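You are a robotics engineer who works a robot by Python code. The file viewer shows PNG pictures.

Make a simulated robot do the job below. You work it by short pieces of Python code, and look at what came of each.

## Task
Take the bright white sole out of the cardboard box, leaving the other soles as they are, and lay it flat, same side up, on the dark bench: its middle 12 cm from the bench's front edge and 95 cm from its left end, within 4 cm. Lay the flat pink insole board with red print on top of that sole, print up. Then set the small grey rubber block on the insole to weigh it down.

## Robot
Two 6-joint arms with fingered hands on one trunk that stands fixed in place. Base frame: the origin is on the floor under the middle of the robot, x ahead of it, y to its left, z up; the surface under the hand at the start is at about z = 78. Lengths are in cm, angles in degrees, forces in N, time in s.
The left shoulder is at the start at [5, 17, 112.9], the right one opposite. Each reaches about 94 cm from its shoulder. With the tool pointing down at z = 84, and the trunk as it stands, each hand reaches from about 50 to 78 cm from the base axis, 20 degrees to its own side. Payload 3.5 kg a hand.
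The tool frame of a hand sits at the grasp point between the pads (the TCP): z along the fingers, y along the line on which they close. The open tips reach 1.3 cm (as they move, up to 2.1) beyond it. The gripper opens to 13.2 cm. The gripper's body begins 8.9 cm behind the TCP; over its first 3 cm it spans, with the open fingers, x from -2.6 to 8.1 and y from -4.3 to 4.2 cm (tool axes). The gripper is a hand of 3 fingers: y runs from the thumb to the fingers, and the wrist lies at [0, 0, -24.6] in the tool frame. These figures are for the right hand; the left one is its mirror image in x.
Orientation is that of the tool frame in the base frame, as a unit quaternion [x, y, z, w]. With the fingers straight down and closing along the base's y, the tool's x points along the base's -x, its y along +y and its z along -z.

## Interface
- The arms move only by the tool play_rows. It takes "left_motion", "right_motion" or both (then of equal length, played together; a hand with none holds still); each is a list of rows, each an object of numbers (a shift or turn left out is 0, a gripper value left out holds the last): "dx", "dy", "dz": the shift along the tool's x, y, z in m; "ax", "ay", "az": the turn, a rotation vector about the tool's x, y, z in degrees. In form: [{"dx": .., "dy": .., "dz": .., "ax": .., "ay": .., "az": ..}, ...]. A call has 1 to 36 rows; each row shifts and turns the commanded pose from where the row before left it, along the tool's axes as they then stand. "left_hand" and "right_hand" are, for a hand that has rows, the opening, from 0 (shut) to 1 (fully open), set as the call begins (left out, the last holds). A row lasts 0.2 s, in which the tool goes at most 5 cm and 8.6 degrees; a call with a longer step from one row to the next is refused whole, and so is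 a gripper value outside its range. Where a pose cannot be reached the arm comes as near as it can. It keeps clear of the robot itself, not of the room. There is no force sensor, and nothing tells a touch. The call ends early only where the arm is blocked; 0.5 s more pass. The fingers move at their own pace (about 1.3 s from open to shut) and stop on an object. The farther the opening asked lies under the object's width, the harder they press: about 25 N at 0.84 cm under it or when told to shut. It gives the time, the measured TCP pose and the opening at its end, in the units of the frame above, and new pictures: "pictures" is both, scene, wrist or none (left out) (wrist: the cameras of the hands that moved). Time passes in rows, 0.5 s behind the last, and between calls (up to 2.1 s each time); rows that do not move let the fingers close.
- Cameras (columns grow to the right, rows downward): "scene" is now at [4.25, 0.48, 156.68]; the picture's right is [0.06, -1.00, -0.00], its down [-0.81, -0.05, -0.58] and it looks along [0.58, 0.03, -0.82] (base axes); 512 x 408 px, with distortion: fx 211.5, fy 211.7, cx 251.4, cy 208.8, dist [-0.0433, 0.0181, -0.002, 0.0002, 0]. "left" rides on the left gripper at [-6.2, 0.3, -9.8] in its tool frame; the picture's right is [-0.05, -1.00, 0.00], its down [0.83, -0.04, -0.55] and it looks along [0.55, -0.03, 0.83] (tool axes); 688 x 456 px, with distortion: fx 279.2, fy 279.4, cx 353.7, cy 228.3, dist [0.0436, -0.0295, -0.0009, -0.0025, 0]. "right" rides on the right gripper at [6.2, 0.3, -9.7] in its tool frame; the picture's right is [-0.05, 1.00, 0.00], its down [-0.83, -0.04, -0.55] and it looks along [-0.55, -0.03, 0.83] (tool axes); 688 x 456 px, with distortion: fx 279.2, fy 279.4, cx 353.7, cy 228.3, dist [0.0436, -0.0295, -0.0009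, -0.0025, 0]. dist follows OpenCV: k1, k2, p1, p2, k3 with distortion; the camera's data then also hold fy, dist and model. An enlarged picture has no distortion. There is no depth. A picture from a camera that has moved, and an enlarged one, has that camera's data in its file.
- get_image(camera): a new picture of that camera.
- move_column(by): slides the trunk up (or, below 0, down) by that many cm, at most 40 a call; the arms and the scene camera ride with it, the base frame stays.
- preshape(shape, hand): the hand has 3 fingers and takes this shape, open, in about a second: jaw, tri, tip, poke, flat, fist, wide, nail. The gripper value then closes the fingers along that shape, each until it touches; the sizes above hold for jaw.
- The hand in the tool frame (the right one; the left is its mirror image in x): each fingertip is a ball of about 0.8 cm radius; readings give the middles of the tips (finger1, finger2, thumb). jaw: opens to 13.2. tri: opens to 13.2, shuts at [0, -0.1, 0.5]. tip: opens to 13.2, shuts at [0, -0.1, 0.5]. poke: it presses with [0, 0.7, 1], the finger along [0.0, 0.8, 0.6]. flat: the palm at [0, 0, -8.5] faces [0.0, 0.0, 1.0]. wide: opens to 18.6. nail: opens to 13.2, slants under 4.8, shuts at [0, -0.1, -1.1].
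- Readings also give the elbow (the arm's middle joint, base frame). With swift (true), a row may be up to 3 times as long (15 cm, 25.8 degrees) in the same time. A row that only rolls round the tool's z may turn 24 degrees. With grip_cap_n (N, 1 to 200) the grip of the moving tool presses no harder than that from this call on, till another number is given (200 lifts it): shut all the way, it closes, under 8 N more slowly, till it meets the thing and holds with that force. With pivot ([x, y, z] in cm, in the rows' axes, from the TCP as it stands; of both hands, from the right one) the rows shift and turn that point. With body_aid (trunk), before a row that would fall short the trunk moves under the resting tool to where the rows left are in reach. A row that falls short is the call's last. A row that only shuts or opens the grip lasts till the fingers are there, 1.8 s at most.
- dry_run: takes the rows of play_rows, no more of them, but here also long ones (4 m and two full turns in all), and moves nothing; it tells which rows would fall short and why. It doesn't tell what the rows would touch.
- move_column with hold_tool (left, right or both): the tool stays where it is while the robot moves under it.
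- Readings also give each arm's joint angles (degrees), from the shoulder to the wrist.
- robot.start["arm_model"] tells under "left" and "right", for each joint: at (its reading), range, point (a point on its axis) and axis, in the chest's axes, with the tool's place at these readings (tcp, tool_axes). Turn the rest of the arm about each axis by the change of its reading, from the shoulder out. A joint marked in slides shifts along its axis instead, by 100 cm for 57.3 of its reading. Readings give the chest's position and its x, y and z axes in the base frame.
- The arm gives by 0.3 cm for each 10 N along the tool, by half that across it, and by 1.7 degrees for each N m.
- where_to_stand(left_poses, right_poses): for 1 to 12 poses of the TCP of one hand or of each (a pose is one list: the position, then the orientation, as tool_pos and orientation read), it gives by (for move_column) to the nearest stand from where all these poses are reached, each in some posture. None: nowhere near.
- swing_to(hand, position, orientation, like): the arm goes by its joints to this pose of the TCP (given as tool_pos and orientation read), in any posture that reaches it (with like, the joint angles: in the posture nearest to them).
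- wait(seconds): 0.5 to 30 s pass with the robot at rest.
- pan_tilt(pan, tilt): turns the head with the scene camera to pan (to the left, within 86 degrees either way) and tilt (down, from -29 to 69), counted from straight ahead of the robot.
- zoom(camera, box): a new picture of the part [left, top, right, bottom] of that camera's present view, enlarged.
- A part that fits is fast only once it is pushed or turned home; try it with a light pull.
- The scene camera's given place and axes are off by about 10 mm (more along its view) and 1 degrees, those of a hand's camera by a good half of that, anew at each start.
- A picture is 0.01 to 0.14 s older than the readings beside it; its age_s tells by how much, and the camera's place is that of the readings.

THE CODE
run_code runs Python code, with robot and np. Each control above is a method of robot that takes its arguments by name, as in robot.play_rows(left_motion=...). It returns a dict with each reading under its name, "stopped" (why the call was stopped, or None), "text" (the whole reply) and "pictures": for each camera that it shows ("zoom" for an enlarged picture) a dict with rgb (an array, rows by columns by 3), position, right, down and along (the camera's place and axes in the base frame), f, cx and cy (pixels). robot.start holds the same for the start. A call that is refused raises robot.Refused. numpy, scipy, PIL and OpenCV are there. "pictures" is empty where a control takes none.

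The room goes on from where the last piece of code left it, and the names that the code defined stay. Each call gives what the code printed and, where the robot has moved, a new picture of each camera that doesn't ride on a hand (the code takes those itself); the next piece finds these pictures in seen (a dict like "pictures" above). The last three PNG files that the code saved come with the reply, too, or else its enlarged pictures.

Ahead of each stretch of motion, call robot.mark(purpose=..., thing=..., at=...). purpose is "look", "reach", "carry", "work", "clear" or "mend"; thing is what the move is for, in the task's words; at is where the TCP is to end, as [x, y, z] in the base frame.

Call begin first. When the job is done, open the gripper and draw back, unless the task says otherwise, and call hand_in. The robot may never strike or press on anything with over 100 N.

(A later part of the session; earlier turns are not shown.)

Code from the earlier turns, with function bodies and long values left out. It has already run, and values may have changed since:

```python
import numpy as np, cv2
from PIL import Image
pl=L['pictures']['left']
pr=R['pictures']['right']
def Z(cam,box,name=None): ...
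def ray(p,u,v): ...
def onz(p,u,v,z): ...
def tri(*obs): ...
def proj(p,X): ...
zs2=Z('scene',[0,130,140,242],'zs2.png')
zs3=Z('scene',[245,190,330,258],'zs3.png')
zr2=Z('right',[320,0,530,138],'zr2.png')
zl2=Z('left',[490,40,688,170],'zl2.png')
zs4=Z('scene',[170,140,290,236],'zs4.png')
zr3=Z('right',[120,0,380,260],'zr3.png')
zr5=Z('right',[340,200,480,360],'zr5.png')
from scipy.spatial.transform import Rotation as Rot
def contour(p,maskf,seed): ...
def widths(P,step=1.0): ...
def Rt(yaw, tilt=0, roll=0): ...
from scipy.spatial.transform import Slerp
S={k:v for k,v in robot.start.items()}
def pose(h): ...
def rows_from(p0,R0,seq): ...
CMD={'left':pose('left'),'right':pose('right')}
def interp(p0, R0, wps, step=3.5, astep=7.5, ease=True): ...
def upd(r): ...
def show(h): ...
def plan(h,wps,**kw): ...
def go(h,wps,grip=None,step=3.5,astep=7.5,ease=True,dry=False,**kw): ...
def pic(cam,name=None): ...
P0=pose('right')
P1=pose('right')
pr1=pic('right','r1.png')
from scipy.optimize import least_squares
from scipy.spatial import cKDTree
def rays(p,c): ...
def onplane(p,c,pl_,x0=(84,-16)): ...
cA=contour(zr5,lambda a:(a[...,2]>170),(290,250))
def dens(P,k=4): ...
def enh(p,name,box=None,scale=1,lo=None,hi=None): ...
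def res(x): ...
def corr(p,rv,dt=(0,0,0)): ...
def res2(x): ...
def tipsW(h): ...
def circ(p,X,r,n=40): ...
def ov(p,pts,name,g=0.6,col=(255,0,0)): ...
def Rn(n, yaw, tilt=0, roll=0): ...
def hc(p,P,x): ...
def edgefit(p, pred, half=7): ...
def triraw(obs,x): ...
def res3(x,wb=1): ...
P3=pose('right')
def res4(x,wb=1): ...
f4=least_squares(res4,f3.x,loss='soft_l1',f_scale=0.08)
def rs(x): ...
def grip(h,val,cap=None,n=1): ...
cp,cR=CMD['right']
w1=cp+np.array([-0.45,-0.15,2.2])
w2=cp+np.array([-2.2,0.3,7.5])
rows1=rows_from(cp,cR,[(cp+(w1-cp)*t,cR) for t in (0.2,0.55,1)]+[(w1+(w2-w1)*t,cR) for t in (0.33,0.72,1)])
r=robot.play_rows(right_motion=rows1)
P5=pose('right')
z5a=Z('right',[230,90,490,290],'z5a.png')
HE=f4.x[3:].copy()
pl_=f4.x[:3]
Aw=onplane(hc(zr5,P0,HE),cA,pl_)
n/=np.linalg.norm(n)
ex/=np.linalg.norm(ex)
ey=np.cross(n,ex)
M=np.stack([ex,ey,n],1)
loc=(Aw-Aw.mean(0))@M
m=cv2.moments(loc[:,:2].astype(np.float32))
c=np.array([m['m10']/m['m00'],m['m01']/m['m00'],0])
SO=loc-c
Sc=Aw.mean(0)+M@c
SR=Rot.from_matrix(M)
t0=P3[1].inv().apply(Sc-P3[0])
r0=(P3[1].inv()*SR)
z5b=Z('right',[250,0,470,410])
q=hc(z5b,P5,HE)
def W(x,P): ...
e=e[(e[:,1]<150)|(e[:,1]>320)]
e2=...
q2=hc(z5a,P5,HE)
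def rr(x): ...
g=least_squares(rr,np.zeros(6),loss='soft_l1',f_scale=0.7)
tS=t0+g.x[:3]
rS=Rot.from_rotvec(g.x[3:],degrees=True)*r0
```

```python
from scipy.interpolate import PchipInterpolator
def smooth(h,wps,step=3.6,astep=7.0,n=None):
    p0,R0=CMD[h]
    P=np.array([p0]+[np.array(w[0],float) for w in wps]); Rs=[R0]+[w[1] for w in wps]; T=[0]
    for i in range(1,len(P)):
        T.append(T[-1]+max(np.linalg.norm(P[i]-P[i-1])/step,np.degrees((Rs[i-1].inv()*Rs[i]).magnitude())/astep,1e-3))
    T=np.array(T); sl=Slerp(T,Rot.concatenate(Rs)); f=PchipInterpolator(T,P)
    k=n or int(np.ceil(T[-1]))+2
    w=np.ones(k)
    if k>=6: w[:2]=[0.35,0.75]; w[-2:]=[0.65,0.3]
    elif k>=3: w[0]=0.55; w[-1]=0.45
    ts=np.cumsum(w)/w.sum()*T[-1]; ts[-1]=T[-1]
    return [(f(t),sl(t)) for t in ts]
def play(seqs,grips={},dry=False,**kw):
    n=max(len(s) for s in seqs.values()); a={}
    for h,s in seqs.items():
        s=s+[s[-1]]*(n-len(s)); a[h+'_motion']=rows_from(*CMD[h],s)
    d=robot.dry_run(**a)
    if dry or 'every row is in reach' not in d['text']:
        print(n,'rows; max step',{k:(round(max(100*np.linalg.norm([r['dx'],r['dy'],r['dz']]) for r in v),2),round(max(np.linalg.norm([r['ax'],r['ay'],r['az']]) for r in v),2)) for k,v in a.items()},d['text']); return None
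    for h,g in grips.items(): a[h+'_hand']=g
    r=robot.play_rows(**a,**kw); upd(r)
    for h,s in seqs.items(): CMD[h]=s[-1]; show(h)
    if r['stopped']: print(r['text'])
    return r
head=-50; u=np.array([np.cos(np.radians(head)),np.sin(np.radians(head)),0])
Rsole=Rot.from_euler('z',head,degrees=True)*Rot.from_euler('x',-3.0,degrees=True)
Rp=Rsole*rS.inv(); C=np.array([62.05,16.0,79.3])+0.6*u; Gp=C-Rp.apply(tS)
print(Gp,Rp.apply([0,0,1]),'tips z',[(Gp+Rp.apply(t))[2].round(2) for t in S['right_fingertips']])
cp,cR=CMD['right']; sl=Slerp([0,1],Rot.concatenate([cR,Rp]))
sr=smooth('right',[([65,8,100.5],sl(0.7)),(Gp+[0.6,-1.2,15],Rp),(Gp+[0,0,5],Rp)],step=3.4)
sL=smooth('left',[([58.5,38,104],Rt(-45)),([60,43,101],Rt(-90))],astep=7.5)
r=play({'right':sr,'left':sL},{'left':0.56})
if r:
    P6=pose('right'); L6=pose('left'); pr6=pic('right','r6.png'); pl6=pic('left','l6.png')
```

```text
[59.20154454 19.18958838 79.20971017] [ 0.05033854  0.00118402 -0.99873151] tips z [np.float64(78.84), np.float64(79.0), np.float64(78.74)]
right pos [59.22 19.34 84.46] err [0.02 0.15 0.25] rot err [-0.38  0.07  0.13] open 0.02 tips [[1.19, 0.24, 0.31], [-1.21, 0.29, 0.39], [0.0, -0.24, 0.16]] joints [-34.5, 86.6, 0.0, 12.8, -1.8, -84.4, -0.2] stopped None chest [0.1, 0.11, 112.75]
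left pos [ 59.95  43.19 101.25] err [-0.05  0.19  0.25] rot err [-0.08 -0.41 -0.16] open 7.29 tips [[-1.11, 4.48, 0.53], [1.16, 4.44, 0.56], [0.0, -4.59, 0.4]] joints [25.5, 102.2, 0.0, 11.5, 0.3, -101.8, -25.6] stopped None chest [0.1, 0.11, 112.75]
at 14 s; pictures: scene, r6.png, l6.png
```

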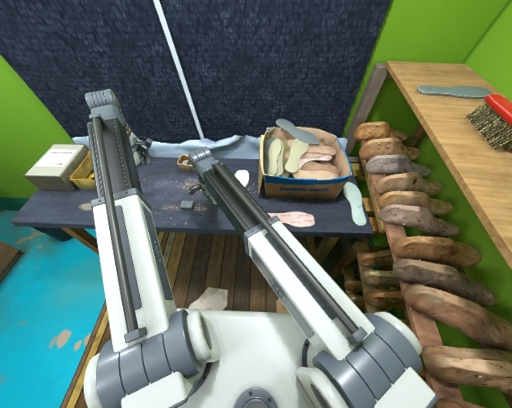

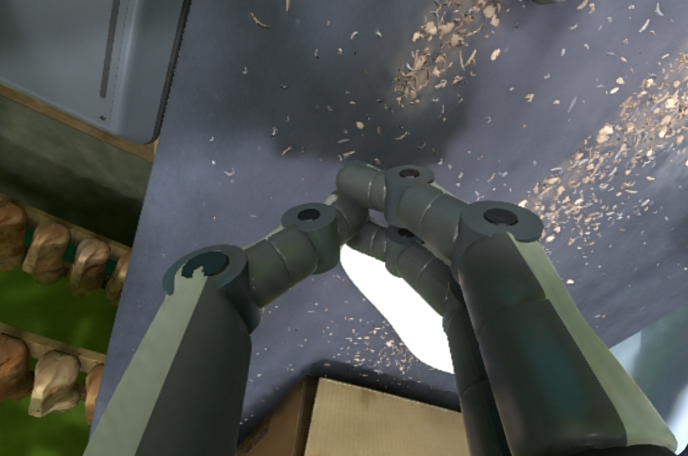

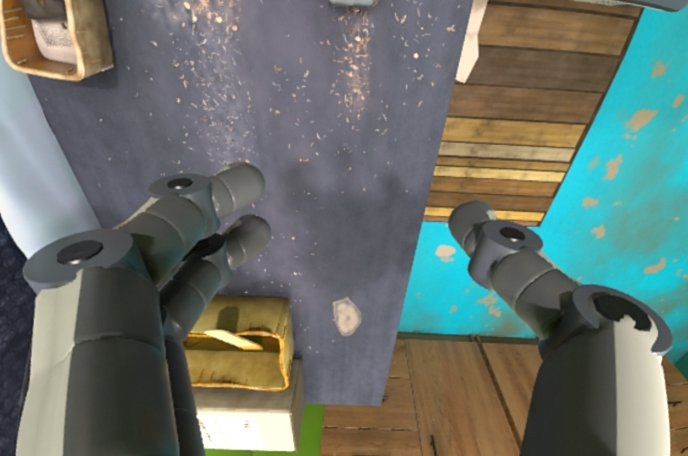

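```python
z6s=Z('scene',[170,140,280,228],'z6s.png'); z6r=Z('right',[310,220,490,400],'z6r.png'); z6b=Z('scene',[250,110,375,235],'z6b.png')
```

```text
at 14 s; pictures: z6s.png, z6r.png, z6b.png
```

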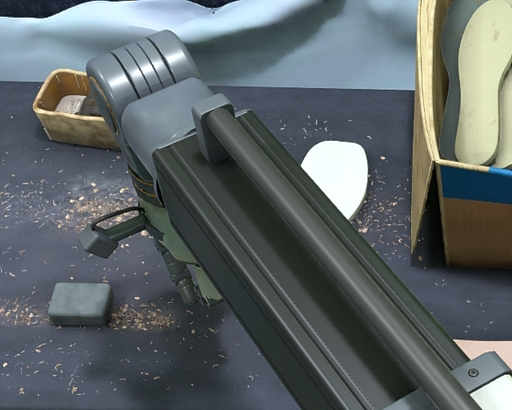

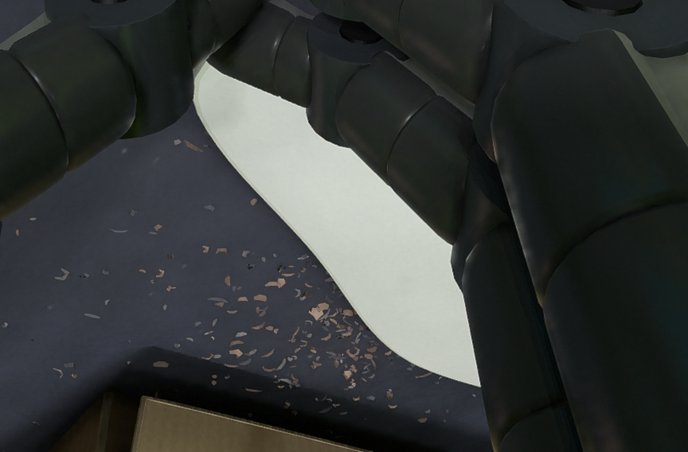

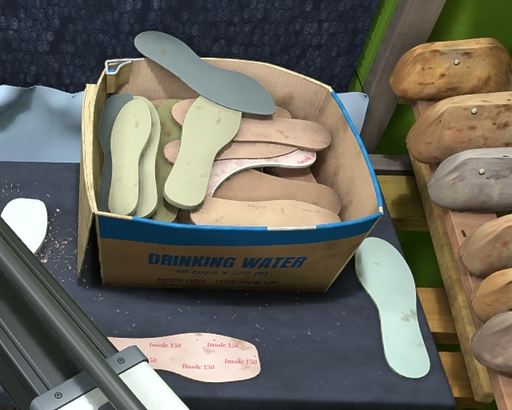

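```python
q=hc(z6r,P6,HE)
c6=contour(z6r,lambda a:(a[...,2]>150),(330,200))
c6=c6[(c6[:,1]>95)&(c6[:,0]<475)&(c6[:,1]>0.78*c6[:,0]-75)]
X6=np.array([onz(q,a,b,79.05) for a,b in c6[::3]])
c6s=contour(z6s,lambda a:(a[...,2]>200)&(a[...,0]>190),(340,170)); c6s=c6s[(c6s[:,1]<160)|(c6s[:,0]>353)]
X6s=np.array([onz(z6s,a,b,79.05) for a,b in c6s[::2]])+[0.4,-0.4,0]
import matplotlib; matplotlib.use('Agg'); import matplotlib.pyplot as plt
fig,ax=plt.subplots(1,2,figsize=(9,6))
def place(O,x): 
    a=np.radians(x[2]); return O[:,:2]@np.array([[np.cos(a),np.sin(a)],[-np.sin(a),np.cos(a)]])+x[:2]
for k,sg in enumerate((1,-1)):
    O=SO*[1,sg,1]; best=None
    for a in (-30,-10,10,170,190):
        g=least_squares(lambda x:np.concatenate([cKDTree(place(O,x)).query(X6[:,:2])[0],0.4*cKDTree(place(O,x)).query(X6s[:,:2]+x[3:])[0],0.3*x[3:]]),[73,10,a,0,0])
        if best is None or g.cost<best.cost: best=g
    print(sg,best.x.round(2),best.cost)
    Y=place(O,best.x); ax[k].plot(-Y[:,1],Y[:,0],'k'); ax[k].plot(-X6[:,1],X6[:,0],'r.'); ax[k].plot(-X6s[:,1]-best.x[4],X6s[:,0]+best.x[3],'b.'); ax[k].set_aspect(1)
plt.savefig('fit.png',dpi=80)
z6l=Z('left',[290,340,430,430],'z6l.png')
```

```text
Traceback (most recent call last):
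  File "code28", line 8, in <module>
    import matplotlib; matplotlib.use('Agg'); import matplotlib.pyplot as plt
    ^^^^^^^^^^^^^^^^^
ModuleNotFoundError: No module named 'matplotlib'
at 14 s; pictures: none, as the robot has not moved
```

```python
def place(O,x): 
    a=np.radians(x[2]); return O[:,:2]@np.array([[np.cos(a),np.sin(a)],[-np.sin(a),np.cos(a)]])+x[:2]
def up(Y,z): return np.c_[Y,np.full(len(Y),z)]
fits={}
for k,sg in enumerate((1,-1)):
    O=SO*[1,sg,1]; best=None
    for a in (-30,-10,10,170,190):
        g=least_squares(lambda x:np.concatenate([cKDTree(place(O,x)).query(X6[:,:2])[0],0.4*cKDTree(place(O,x)).query(X6s[:,:2]+x[3:])[0],0.3*x[3:]]),[73,10,a,0,0])
        if best is None or g.cost<best.cost: best=g
    print(sg,best.x.round(2),best.cost); fits[sg]=best.x
    ov(z6r,proj(q,up(place(O,best.x),79.05)[::5]),f'fit{k}.png',g=0.7)
z6l=Z('left',[290,340,430,430],'z6l.png')
```

```text
1 [ 73.09  10.78 151.56  -5.99   1.63] 72.37687082568357
-1 [ 68.68  13.   138.98  -4.07  -1.58] 26.367829525636996
at 14 s; pictures: fit0.png, fit1.png, z6l.png
```

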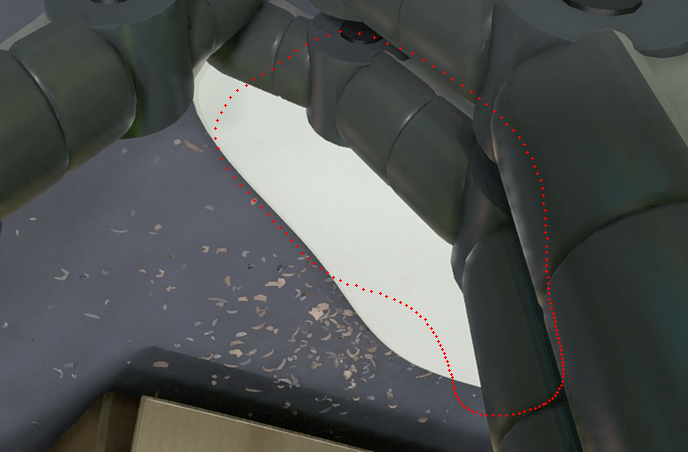

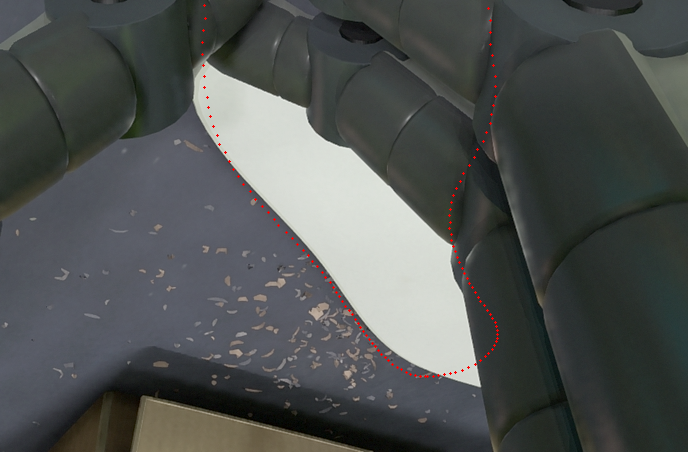

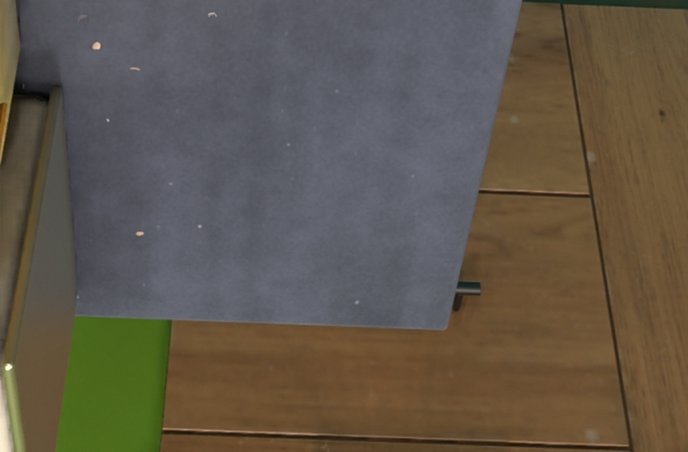

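```python
def ortho(p,x0,x1,y0,y1,z,s=20):
    xs=np.arange(x1,x0,-1/s); ys=np.arange(y1,y0,-1/s); X,Y=np.meshgrid(xs,ys,indexing='ij')
    uv=proj(p,np.c_[X.ravel(),Y.ravel(),np.full(X.size,z)]).reshape(X.shape+(2,)).astype(np.float32)
    return cv2.remap(p['rgb'],uv[...,0],uv[...,1],cv2.INTER_LINEAR)
m6=np.array([(200,70),(194,88),(196,110),(210,137),(235,166),(265,201),(300,238),(328,272),(352,310),(378,340),(410,361),(445,376),(478,386)],float)
X6=np.array([onz(q,a,b,79.05) for a,b in m6]); print(X6.round(1)); print(X6s[::6].round(1))
for k,sg in enumerate((1,-1)):
    O=SO*[1,sg,1]; best=None
    for a in (-30,-10,10,170,190):
      for c in ([73,10],[77,10]):
        g=least_squares(lambda x:np.concatenate([cKDTree(place(O,x)).query(X6[:,:2])[0],0.4*cKDTree(place(O,x)).query(X6s[:,:2]+x[3:])[0],0.3*x[3:]]),c+[a,0,0])
        if best is None or g.cost<best.cost: best=g
    print(sg,best.x.round(2),best.cost); fits[sg]=best.x
    ov(z6r,proj(q,up(place(O,best.x),79.05)[::5]),f'fit{k}.png',g=0.7)
Image.fromarray(np.hstack([ortho(hc(pr6,P6,HE),58,92,0,20,79.05),ortho(z6s,58,92,0,20,79.05)])).save('or.png')
```

```text
[[62.  13.9 79. ]
 [62.2 13.2 79. ]
 [62.6 12.6 79. ]
 [63.5 11.8 79. ]
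 [64.8 11.2 79. ]
 [66.4 10.3 79. ]
 [68.4  9.3 79. ]
 [70.4  8.2 79. ]
 [72.5  6.8 79. ]
 [74.7  5.6 79. ]
 [76.8  5.  79. ]
 [78.9  4.7 79. ]
 [80.7  4.7 79. ]]
[[83.7 11.1 79. ]
 [82.5 12.3 79. ]
 [80.7 13.  79. ]
 [75.1  6.4 79. ]
 [76.8  6.  79. ]
 [78.6  6.  79. ]
 [80.4  6.2 79. ]
 [82.2  6.5 79. ]
 [83.6  7.7 79. ]
 [83.6  9.1 79. ]
 [83.7 10.4 79. ]]
1 [ 74.27  10.03 -17.98   0.67  -1.18] 0.11555861637254901
-1 [ 74.48  10.01 -18.76   0.72  -1.71] 3.932118699755538
at 14 s; pictures: fit0.png, fit1.png, or.png
```

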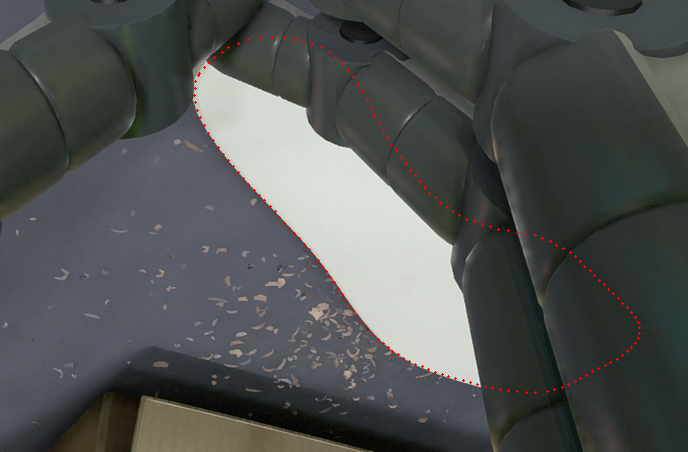

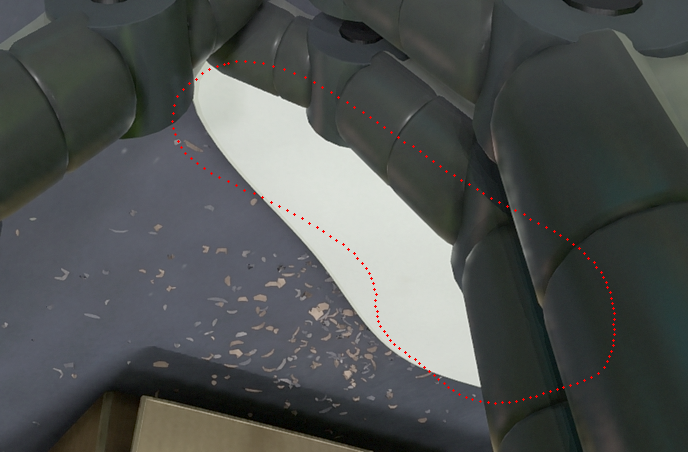

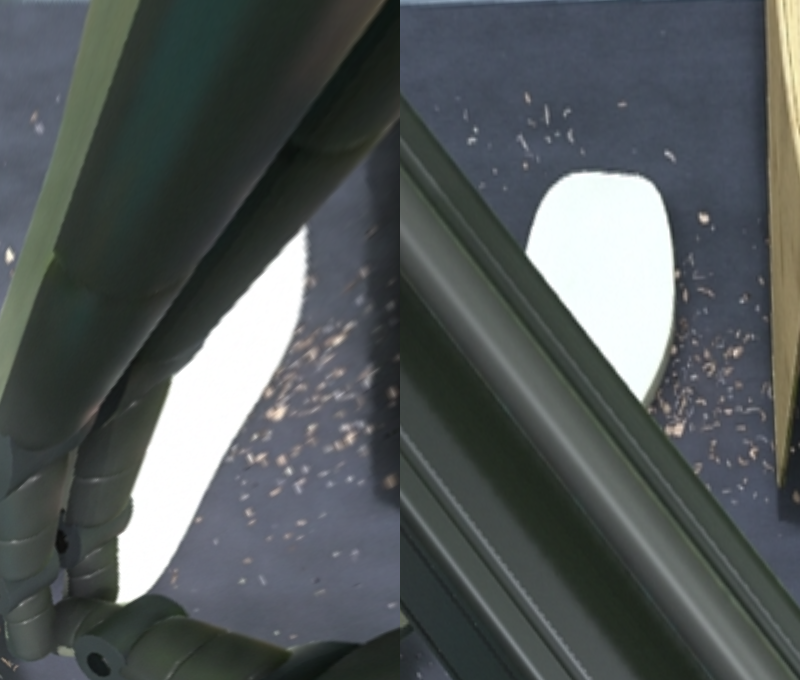

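```python
O=SO
def rz(x):
    X=np.array([onz(q,a,b,x[3]) for a,b in m6]); return np.concatenate([cKDTree(dens(place(O,x),4)).query(X[:,:2])[0]])
g=least_squares(rz,list(fits[1][:3])+[79.05]); print('sole fit',g.x.round(2),g.cost)
print('left corner by left cam',onz(z6l,446,330,78).round(1),onz(z6l,78,316,78).round(1),onz(z6l,522,0,78).round(1), onz(pl6,473,0,78).round(1))
for z in (77.7,78,78.3): print(z,'front edge right cam',onz(hc(pr6,P6,HE),190,0,z).round(2),onz(hc(pr6,P6,HE),90,425,z).round(2))
# bench height by matching shavings between views
def bestz(pa,pb,box,zs=np.arange(77,79.3,0.1)):
    out=[]
    for z in zs:
        a=ortho(pa,*box,z).astype(np.float32).mean(2); b=ortho(pb,*box,z).astype(np.float32).mean(2)
        a=cv2.GaussianBlur(a,(0,0),1.5)-cv2.GaussianBlur(a,(0,0),8); b=cv2.GaussianBlur(b,(0,0),1.5)-cv2.GaussianBlur(b,(0,0),8)
        m=cv2.matchTemplate(a,b[30:-30,30:-30],cv2.TM_CCOEFF_NORMED); _,v,_,l=cv2.minMaxLoc(m); out.append((round(z,1),round(v,2),(30-l[1])/20,(30-l[0])/20))
    return out
print(bestz(hc(pr,P0,HE),hc(z6r,P6,HE),(66,75,0,8),np.arange(77,79.3,0.4)))
print(bestz(hc(pr1,P1,HE),hc(z6r,P6,HE),(66,75,0,8),np.arange(77,79.3,0.4)))
print(bestz(pl,hc(pr6,P6,HE),(57,65,21,30),np.arange(77,79.3,0.4)))
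```

```text
sole fit [ 74.11  10.22 -18.14  79.24] 0.003511207829633728
left corner by left cam [ 50.2 108.9  78. ] [ 68.  108.7  78. ] [50.  82.9 78. ] [49.7 33.3 78. ]
77.7 front edge right cam [49.91 21.63 77.7 ] [ 49.46 -27.09  77.7 ]
78 front edge right cam [50.02 21.68 78.  ] [ 49.57 -26.13  78.  ]
78.3 front edge right cam [50.12 21.72 78.3 ] [ 49.69 -25.17  78.3 ]
[(np.float64(77.0), 0.14, -1.5, 1.15), (np.float64(77.4), 0.16, -1.35, 0.45), (np.float64(77.8), 0.14, 0.75, -0.45), (np.float64(78.2), 0.11, 1.45, 0.75), (np.float64(78.6), 0.11, 1.35, -1.5), (np.float64(79.0), 0.1, 0.8, 1.3)]
[(np.float64(77.0), 0.08, -1.5, 1.5), (np.float64(77.4), 0.05, -1.5, -0.5), (np.float64(77.8), 0.08, -0.3, 1.5), (np.float64(78.2), 0.17, 0.15, 1.4), (np.float64(78.6), 0.15, 0.45, 0.7), (np.float64(79.0), 0.15, -1.5, 0.65)]
[(np.float64(77.0), 0.59, 0.35, -0.15), (np.float64(77.4), 0.61, 0.5, -0.15), (np.float64(77.8), 0.61, 0.6, -0.15), (np.float64(78.2), 0.59, 0.75, -0.15), (np.float64(78.6), 0.56, 0.9, -0.15), (np.float64(79.0), 0.51, 1.05, -0.15)]
at 14 s; pictures: none, as the robot has not moved
```

```python
zsA=Z('scene',[5,185,110,240],'zsA.png'); zsB=Z('scene',[320,195,390,245],'zsB.png'); zlA=Z('left',[290,270,420,420],'zlA.png')
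zlB=Z('left',[170,140,300,270]); zlC=Z('left',[430,180,530,260]); zlD=Z('left',[300,0,480,130]); zsC=Z('scene',[160,180,220,225])
```

```text
at 14 s; pictures: zsA.png, zsB.png, zlA.png
```

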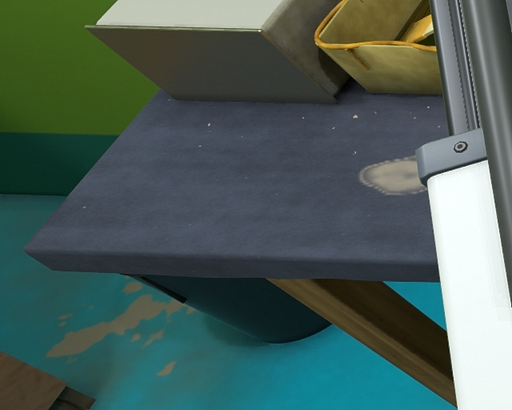

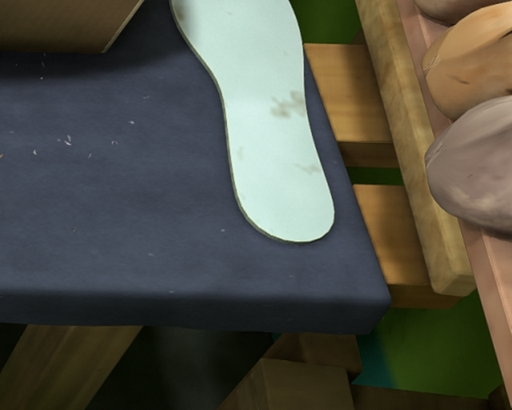

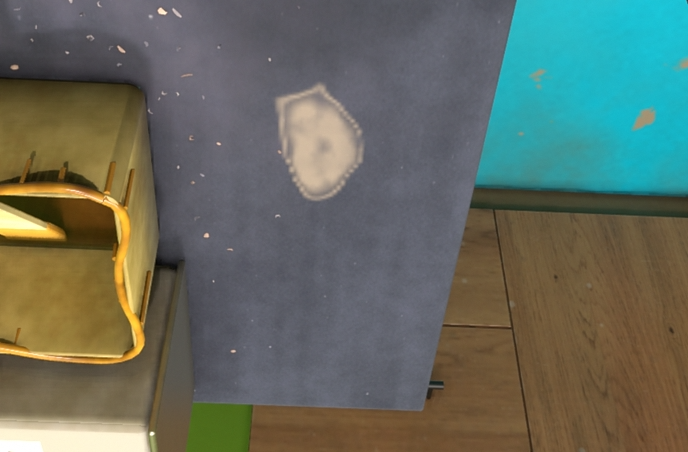

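```python
TL6=tipsW('left')
ov(zlB,np.vstack([circ(zlB,X,0.8) for X in TL6[:2]]),'f1.png'); ov(zlC,circ(zlC,TL6[2],0.8),'t1.png'); Image.fromarray(zsC['rgb']).save('zsC.png')
```

```text
at 14 s; pictures: f1.png, t1.png, zsC.png
```

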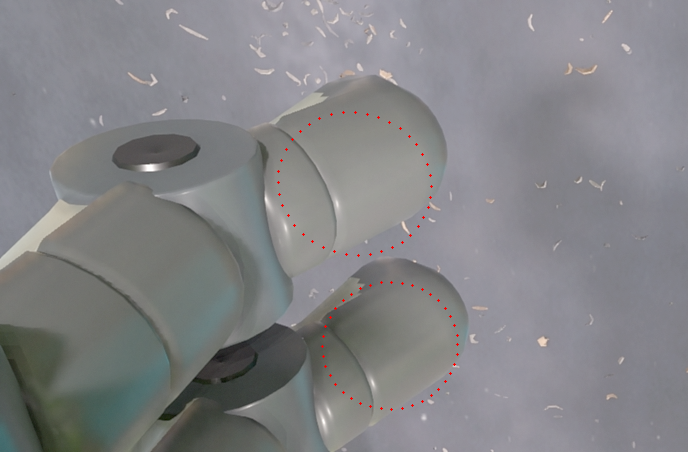

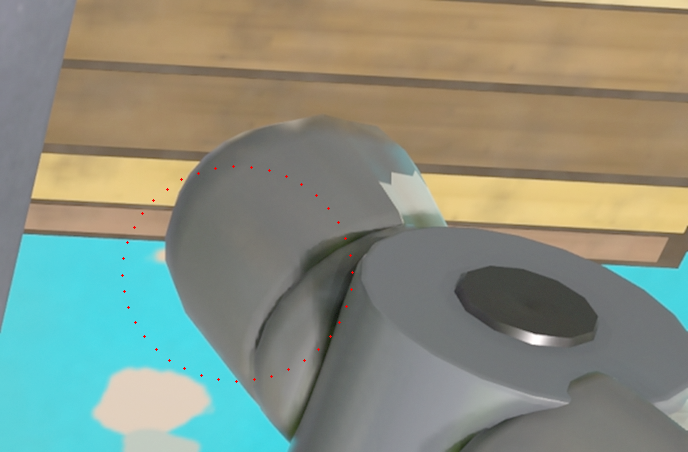

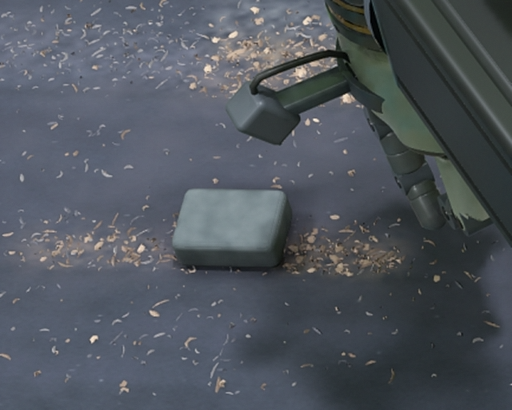

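```python
L0=(np.array(robot.start['left_tool_pos']),Rot.from_quat(robot.start['left_orientation']))
zrE=Z('right',[330,0,560,150]); zrF=Z('right',[500,50,688,230]); zrG=Z('right',[170,0,400,170])
def cam(p,tag,x):
    k,P=tag
    if k=='s': return corr(p,x[0:3],x[3:6])
    return hc(p,P,x[6:12] if k=='l' else x[12:18])
Ss=('s',None); tL0=('l',L0); tL6=('l',L6); tR0=('r',P0); tR1=('r',P1); tR6=('r',P6)
x0=np.zeros(18); x0[12:]=HE
def automatch(va,vb,centres,x,half=2.0,mar=1.8,z=78.05,thr=0.55):
    out=[]; pa=cam(*va,x); pb=cam(*vb,x)
    for cx,cy in centres:
        ok=True
        for p_,hh in((pa,half+mar),(pb,half)):
            uv=proj(p_,[[cx+i*hh,cy+j*hh,z] for i in(-1,1) for j in(-1,1)]); Hh,Ww=p_['rgb'].shape[:2]
            if uv.min()<0 or uv[:,0].max()>Ww or uv[:,1].max()>Hh: ok=False
        if not ok: continue
        f=lambda a:(lambda g:cv2.GaussianBlur(g,(0,0),1.6)-cv2.GaussianBlur(g,(0,0),7))(a[...,0].astype(np.float32))
        a=f(ortho(pa,cx-half-mar,cx+half+mar,cy-half-mar,cy+half+mar,z)); b=f(ortho(pb,cx-half,cx+half,cy-half,cy+half,z))
        m=cv2.matchTemplate(a,b,cv2.TM_CCOEFF_NORMED); _,v,_,l=cv2.minMaxLoc(m)
        if v>thr:
            d=np.array([mar-l[1]/20,mar-l[0]/20]); ua=proj(pa,[cx+d[0],cy+d[1],z])[0]; ub=proj(pb,[cx,cy,z])[0]
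            out.append([(va[0],va[1],*ua),(vb[0],vb[1],*ub)])
    return out
grid=[(a,b) for a in np.arange(54,82,3.) for b in np.arange(-30,52,3.)]
pairs=[((zsC,Ss),(zlD,tL6)),((zsC,Ss),(pl,tL0)),((zsC,Ss),(zrE,tR6)),((pl,tL0),(zlD,tL6)),((pl,tL0),(zrE,tR6)),((zs4,Ss),(zrF,tR6)),((zs4,Ss),(z6r,tR6)),((zs4,Ss),(pr1,tR1)),((zs4,Ss),(pr,tR0)),((pr,tR0),(zrF,tR6)),((pr,tR0),(zrE,tR6)),((pr1,tR1),(zrF,tR6)),((pl,tL0),(zrG,tR6))]
OBS=[]
for a,b in pairs:
    o=automatch(a,b,grid,x0,thr=0.6); print(len(o),end=' '); OBS+=o[::max(1,len(o)//6)]
MAN=[[(zs3,Ss,142.5,169),(zr2,tR0,509.5,223),(zl2,tL0,162.5,224)],[(zs3,Ss,299,141.5),(zr2,tR0,234,311.5),(zl2,tL0,470.5,170.5)],[(zs3,Ss,408,174),(zr2,tR0,62,260),(zl2,tL0,605,246)],
[(zsA,Ss,355,116),(zlA,tL6,206,236)],[(zsA,Ss,209,125),(zlA,tL6,233,351.5)],[(zsA,Ss,74,207),(z6l,tL6,357,302)],[(zs2,Ss,366,262),(zlA,tL6,277,99)],
[(zsA,Ss,25,250),(z6l,tL6,446,330)],[(zsB,Ss,391,302),(zr3,tR0,161,65)]]
EDGE=[(zr3,tR0,161,65),(zr3,tR0,688,31),(zr2,tR0,688,37),(pl,tL0,0,113),(zl2,tL0,0,356),(zl2,tL0,688,395),(z6l,tL6,446,330),(z6l,tL6,522,0),(pl6,tL6,473,0),(pr6,tR6,190,0),(pr6,tR6,90,425),(zsA,Ss,25,250),(zsB,Ss,391,302)]
def rb(x,ret=False):
    z=x[18]; r=[x[0:3]/1*0.1,x[3:6]/1*0.1,x[6:18]/0.55*0.1,[(z-78)/0.5*0.1]]; pts=[]
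    for k,o in enumerate(OBS+MAN):
        zz=z+(0.15 if len(OBS)<=k<len(OBS)+3 else 0.03)
        X=np.array([onz(cam(p,t,x),u,v,zz) for p,t,u,v in o]); pts.append(X.mean(0))
        w=1/(1+(np.linalg.norm(X.mean(0)[:2]-[60,20])/50)**2)
        r.append(w*(X-X.mean(0))[:,:2].ravel()*1.4)
    for p,t,u,v in EDGE:
        X=onz(cam(p,t,x),u,v,z); r.append([0.6*(X[0]-x[19]-x[20]*X[1])])
    if ret: return np.array(pts)
    return np.concatenate(r)
fb=least_squares(rb,np.r_[x0,78,50,0],loss='soft_l1',f_scale=0.1,max_nfev=25); XB=fb.x
print(); print('scene',XB[:6].round(2),'left',XB[6:12].round(2),'right',XB[12:18].round(2),'z,edge',XB[18:].round(3),'med',np.median(abs(fb.fun)))
print(rb(XB,True)[-9:].round(2)); print(fb.fun[-13:].round(2))
```

```text
8 0 1 7 1 8 9 9 62 5 0 0 1 
scene [ 0.25 -0.93 -1.75  0.36  0.95 -1.64] left [-0.34  0.46 -0.02  0.42  0.18 -0.21] right [-1.03 -0.    0.51 -0.2  -0.09 -0.47] z,edge [7.8602e+01 4.9819e+01 6.0000e-03] med 0.022664570194600595
[[ 55.66  -4.34  78.75]
 [ 58.35 -15.91  78.75]
 [ 55.81 -23.37  78.75]
 [ 66.82  87.57  78.63]
 [ 65.31 101.73  78.63]
 [ 55.07 107.83  78.63]
 [ 62.38  74.34  78.63]
 [ 50.39 109.63  78.63]
 [ 49.35 -47.84  78.63]]
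[ 0.02  0.04 -0.05  0.02 -0.    0.08  0.    0.02  0.11  0.02 -0.05 -0.11
 -0.23]
at 14 s; pictures: 145_zoom.png, 146_zoom.png, 147_zoom.png
```

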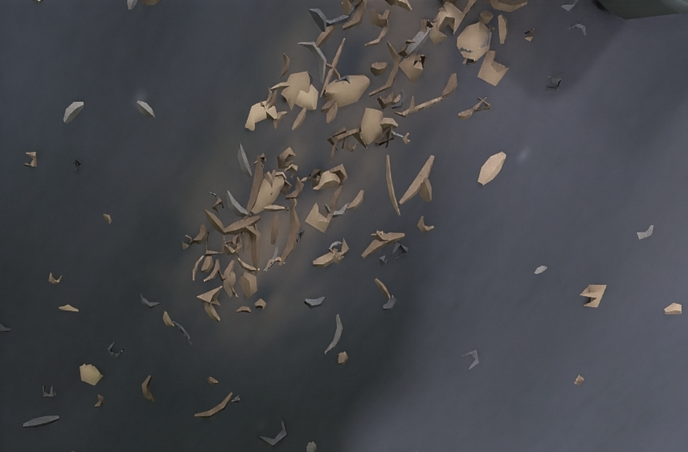

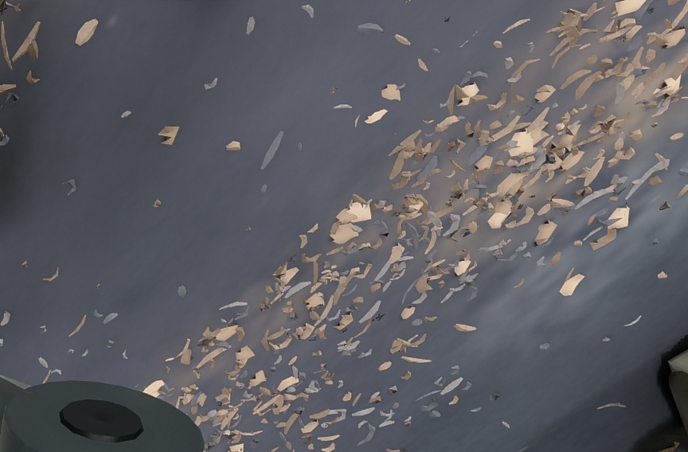

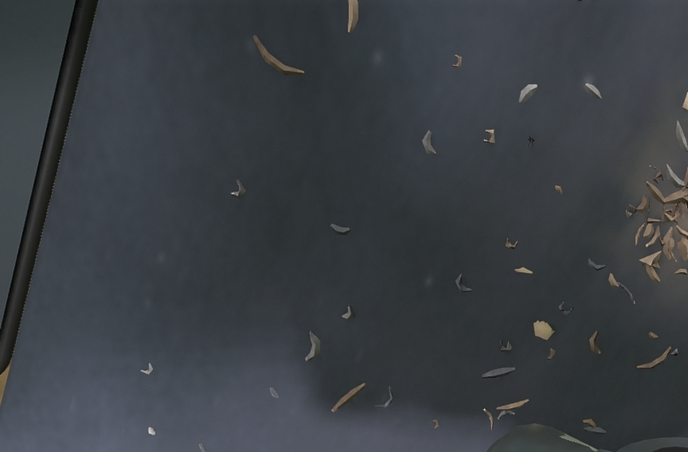

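```python
sx=np.array([74.15,10.15,-18.1]); w=place(np.array([[-5.2,-0.33]]),sx)[0]; print(w)
for t in (0,1,2,3,4,5):
    Rg=Rt(-23.5,t); G=np.array([w[0],w[1],79.1])
    rows=rows_from(*CMD['right'],smooth('right',[(G+[0,0,3.2],Rg),(G+[0.25,0.1,-0.2],Rg)]))
    d=robot.dry_run(right_motion=rows)['text']; print(t,d[:150])
    if 'every row' in d: break
else: raise SystemExit
robot.mark(purpose='mend',thing='bright white sole',at=[round(float(v),1) for v in G])
r=play({'right':smooth('right',[(G+[-2.5,2,4.6],Rt(-30,t)),(G+[0,0,3.0],Rg)],step=2.6,astep=6)},{'right':0.47})
P7=pose('right'); pr7=pic('right','r7.png'); z7a=Z('right',[250,0,470,410],'z7a.png')
```

```text
[69.10479497 11.45184724]
0 right hand would fall short: row 6, 7 (row 6: joint 3 at its end (1 is at the shoulder); short by 0.6 cm and 3.0 degrees; no clear posture reaches the
1 right hand would fall short: row 7 (row 7: joint 3 at its end (1 is at the shoulder); short by 2.1 cm and 0.0 degrees; no clear posture reaches the la
2 right hand would fall short: row 7 (row 7: joint 3 at its end (1 is at the shoulder); short by 1.1 cm and 0.0 degrees; the last pose is in reach with 
3 every row is in reach
right fingertips at the last pose, as now bent (base frame): [[68.4, 12.3, 78.5], [70.6, 11.3, 78.7], [69.3, 11.4, 78.8]]
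right pos [68.86 11.6  82.18] err [-0.24  0.15  0.08] rot err [-0.15  0.22  0.18] open 6.18 tips [[1.19, 3.9, 0.5], [-1.21, 3.76, 0.53], [0.02, -3.93, 0.44]] joints [-24.8, 85.1, 0.0, 15.7, -2.3, -83.2, -41.6] stopped None chest [0.11, 0.1, 112.75]
at 16 s; pictures: scene, r7.png, z7a.png
```

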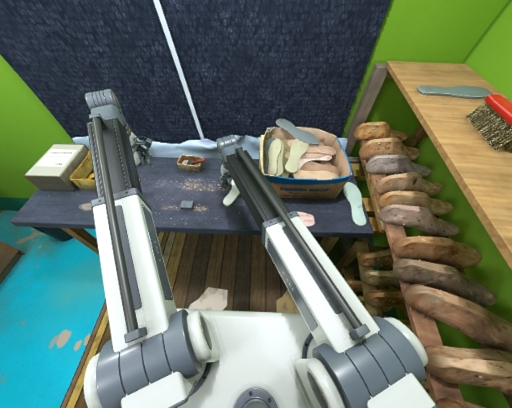

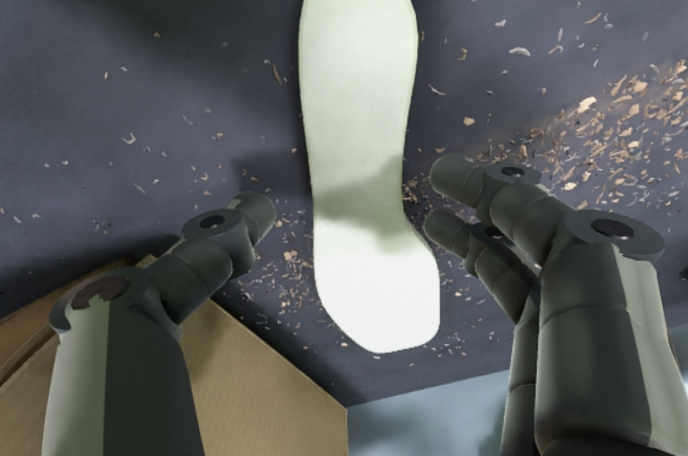

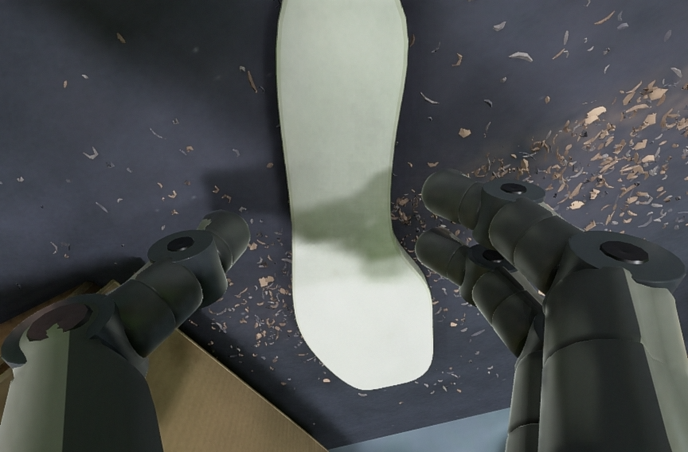

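```python
def fit_flat(p,O,x0,half=8,mask=None,name=None,freez=True):
    x=np.array(x0,float)
    for hf in (half,4):
        e=edgefit(p,proj(p,up(place(O,x),x[3])[::3]),hf)
        if mask is not None: e=e[mask(e)]
        g=least_squares(lambda y:np.r_[cKDTree(dens(proj(p,up(place(O,y),y[3])),4)).query(e)[0],(y[3]-x0[3])*(0.1 if freez else 300)],x,loss='soft_l1',f_scale=0.7); x=g.x
    if name: ov(p,proj(p,up(place(O,x),x[3])[::6]),name,g=0.9)
    print('fit',x.round(2),'med',np.median(g.fun).round(2),len(e)); return x
q7=hc(z7a,P7,HE)
sx=fit_flat(q7,SO,[74.15,10.15,-18.1,79.2],name='o7.png')
At=P7[1].inv().apply(up(place(SO,sx),sx[3])-P7[0])
for s in (-2,-1.2,0,1.2,2):
    i=abs(At[:,0]-s)<0.2; a=At[i]; print(s,a[a[:,1]<0].mean(0).round(2),a[a[:,1]>0].mean(0).round(2))
```

```text
fit [ 74.14  10.39 -17.44  79.11] med 0.29 227
-2 [-2.01 -2.26  3.18] [-1.99  2.52  3.17]
-1.2 [-1.22 -2.16  3.15] [-1.2   2.39  3.13]
0 [ 0.02 -2.07  3.08] [0.   2.32 3.07]
1.2 [ 1.21 -2.02  3.02] [1.22 2.34 3.01]
2 [ 2.01 -1.99  2.98] [2.03 2.38 2.97]
at 16 s; pictures: o7.png
```

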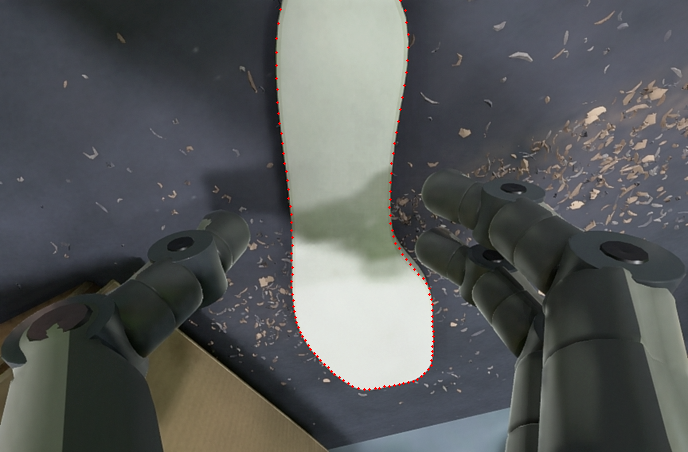

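```python
cp,cR=CMD['right']; G=cp+cR.apply([0,0.17,2.92])
r=play({'right':smooth('right',[(G,cR)],step=1.2,n=3)})
if r:
    r=grip('right',0.0,cap=22,n=1)
    P8=pose('right'); z8a=Z('right',[230,90,490,290],'z8a.png')
```

```text
right pos [69.21 11.55 79.51] err [-0.1   0.    0.33] rot err [-0.04 -0.38  0.07] open 6.18 tips [[1.19, 3.9, 0.5], [-1.21, 3.76, 0.53], [0.02, -3.93, 0.44]] joints [-24.8, 82.9, 0.0, 15.8, -2.5, -80.5, -41.4] stopped None chest [0.08, 0.09, 112.76]
right pos [68.91 11.67 79.54] err [-0.4   0.12  0.36] rot err [ 0.05 -0.52  0.08] open 4.51 tips [[1.23, 3.22, 0.48], [-1.2, 3.22, 0.6], [-0.06, -3.25, 0.58]] joints [-24.8, 82.9, 0.0, 15.8, -2.3, -80.3, -41.4] stopped None chest [0.09, 0.1, 112.75]
at 18 s; pictures: scene, z8a.png
```

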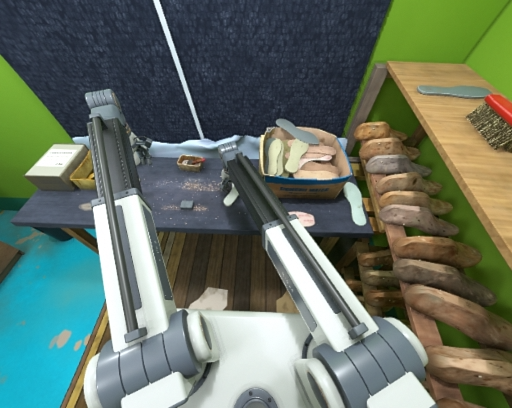

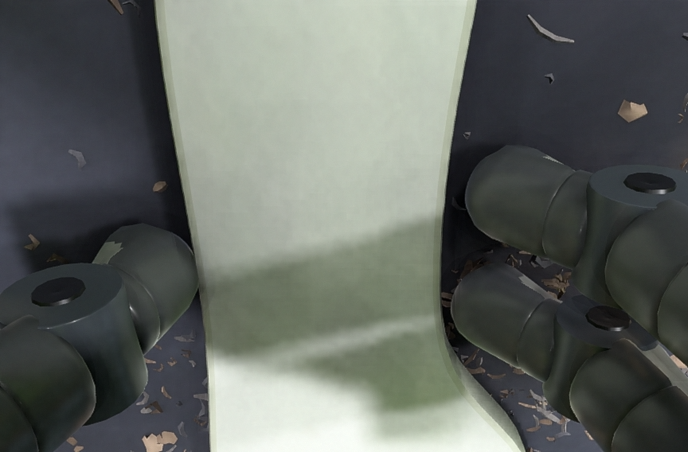

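```python
cp,cR=CMD['right']; G=cp+np.array([0,0,0.22])
r=play({'right':[(G,cR)]*3},{'right':0.0})
P8=pose('right'); z8a=Z('right',[230,90,490,290],'z8a.png')
```

```text
right pos [69.16 11.56 79.47] err [-0.15  0.01  0.07] rot err [-0.13 -0.25  0.07] open 4.26 tips [[1.17, 2.83, 0.46], [-1.22, 3.02, 0.51], [-0.02, -2.88, 0.39]] joints [-24.8, 82.9, 0.0, 15.8, -2.5, -80.6, -41.4] stopped None chest [0.11, 0.1, 112.75]
at 19 s; pictures: scene, z8a.png
```

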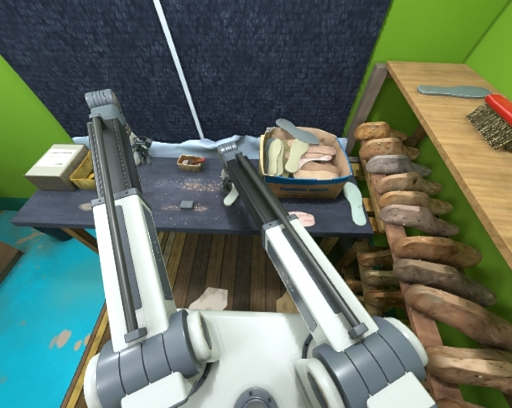

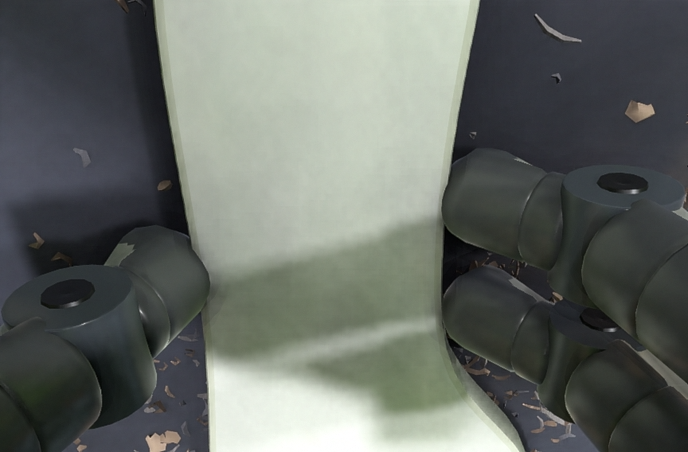

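```python
head=-52; u=np.array([np.cos(np.radians(head)),np.sin(np.radians(head))]); Cn=np.array([61.9,15.0])+0.6*u
dR=Rot.from_euler('z',head-sx[2],degrees=True); cp,cR=CMD['right']
Gp=np.r_[Cn,0]+dR.apply(cp-np.r_[sx[:2],0]); Rp=dR*cR; print(Gp)
robot.mark(purpose='carry',thing='bright white sole',at=[round(float(v),1) for v in Gp])
sl=Slerp([0,1],Rot.concatenate([cR,Rp])); seq=[(cp+[-0.05,0,0.35],cR),(cp+[-0.15,0.05,0.8],cR)]
n=9
for i in range(1,n+1):
    t=0.5-0.5*np.cos(np.pi*i/n); t=0.015+0.985*t
    seq.append((cp+(Gp-cp)*t+[0,0,0.9 if i<n else 0.65],sl(t)))
seq+=[(Gp+[0,0,0.25],Rp),(Gp,Rp)]
r=play({'right':seq})
P9=pose('right'); pr9=pic('right','r9.png'); z9a=Z('right',[250,0,470,410])
sx2=fit_flat(hc(z9a,P9,HE),SO,[Cn[0],Cn[1],head,79.15],half=12,name='o9.png')
```

```text
[58.95194343 18.21637258 79.40400176]
right pos [58.78 18.25 79.37] err [-0.17  0.03 -0.03] rot err [-0.04  0.01  0.  ] open 4.27 tips [[1.17, 2.83, 0.46], [-1.12, 2.94, 0.49], [-0.02, -2.88, 0.39]] joints [-34.4, 82.3, 0.0, 13.1, -3.1, -82.5, 2.8] stopped None chest [0.1, 0.11, 112.75]
fit [ 62.29  14.28 -52.12  79.26] med 0.46 228
at 22 s; pictures: scene, r9.png, o9.png
```

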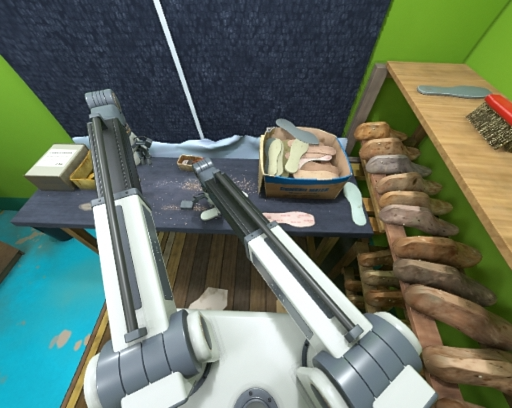

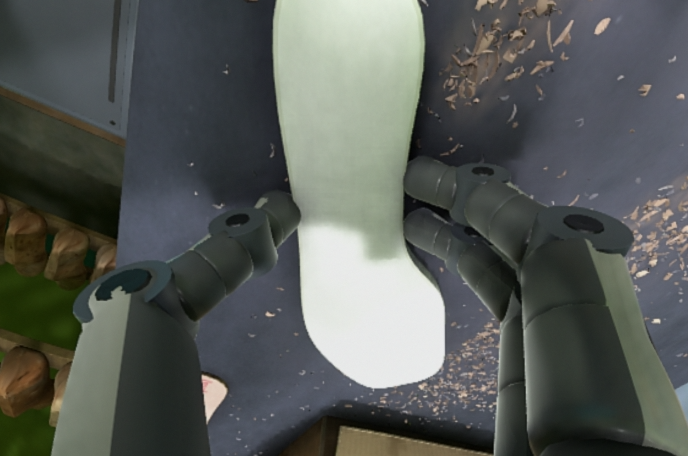

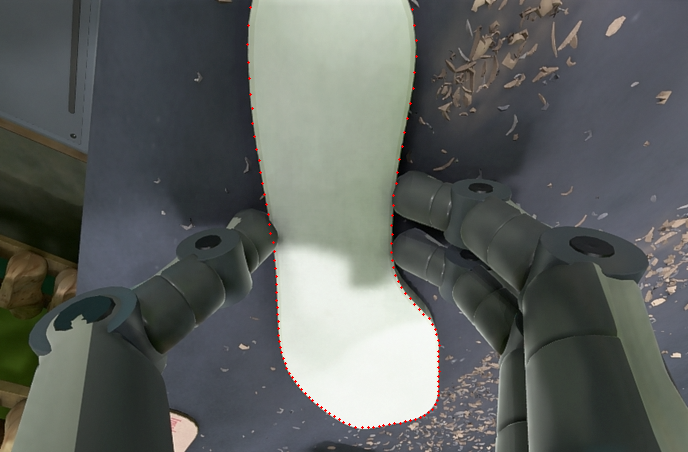

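```python
print('box front top',tri((z6b,243,229),(hc(zr3,P0,HE),425,322)),tri((z6b,212,230),(hc(zr3,P0,HE),520,309)),tri((z6b,97,213),(hc(pr,P0,HE),520,176)))
robot.mark(purpose='clear',thing='bright white sole',at=[58.9,18.2,84])
cp,cR=CMD['right']
r=play({'right':[(cp+[0,0,0.08],cR),(cp+[0,0,0.12],cR),(cp+[0,0,0.4],cR),(cp+[0,0,1.6],cR),(cp+[-0.1,-0.3,3.6],cR)]},{'right':0.48})
robot.mark(purpose='reach',thing='pink insole board',at=[55.9,-9.6,80])
r=play({'right':smooth('right',[([57.5,10,87],Rt(-70,1)),([55.6,-4,87.5],Rt(-90))],step=3.8,astep=6)})
r=robot.preshape(shape='nail',hand='right'); upd(r); show('right')
P10=pose('right'); pr10=pic('right','r10.png'); z10s=Z('scene',[170,165,290,245],'z10s.png')
```

```text
box front top (array([ 65.95, -24.38,  92.24]), [4.45, 4.45]) (array([ 68.73, -19.76,  87.16]), [3.07, 3.07]) (array([67.13, -1.55, 91.7 ]), [0.95, 0.95])
right pos [58.71 18.03 83.08] err [-0.14  0.11  0.08] rot err [-0.04  0.01  0.  ] open 6.27 tips [[1.21, 3.87, 0.47], [-1.21, 3.94, 0.53], [-0.07, -4.01, 0.36]] joints [-34.2, 85.5, 0.0, 12.7, -3.1, -85.7, 2.5] stopped None chest [0.1, 0.11, 112.75]
right pos [55.36 -4.03 87.6 ] err [-0.24 -0.03  0.1 ] rot err [ 0.08 -0.08  0.16] open 6.27 tips [[1.21, 3.87, 0.47], [-1.21, 3.94, 0.53], [-0.07, -4.01, 0.36]] joints [-14.4, 89.4, 0.0, 5.7, 0.0, -89.4, 14.2] stopped None chest [0.1, 0.08, 112.75]
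right pos [55.35 -4.01 87.6 ] err [-0.25 -0.01  0.1 ] rot err [ 0.08 -0.08  0.16] open 13.1 tips [[1.17, 7.18, 0.55], [-1.19, 7.32, 0.63], [0.05, -7.36, 0.52]] joints [-14.4, 89.4, 0.0, 5.7, 0.0, -89.4, 14.2] stopped None chest [0.1, 0.07, 112.75]
at 27 s; pictures: scene, r10.png, z10s.png
```

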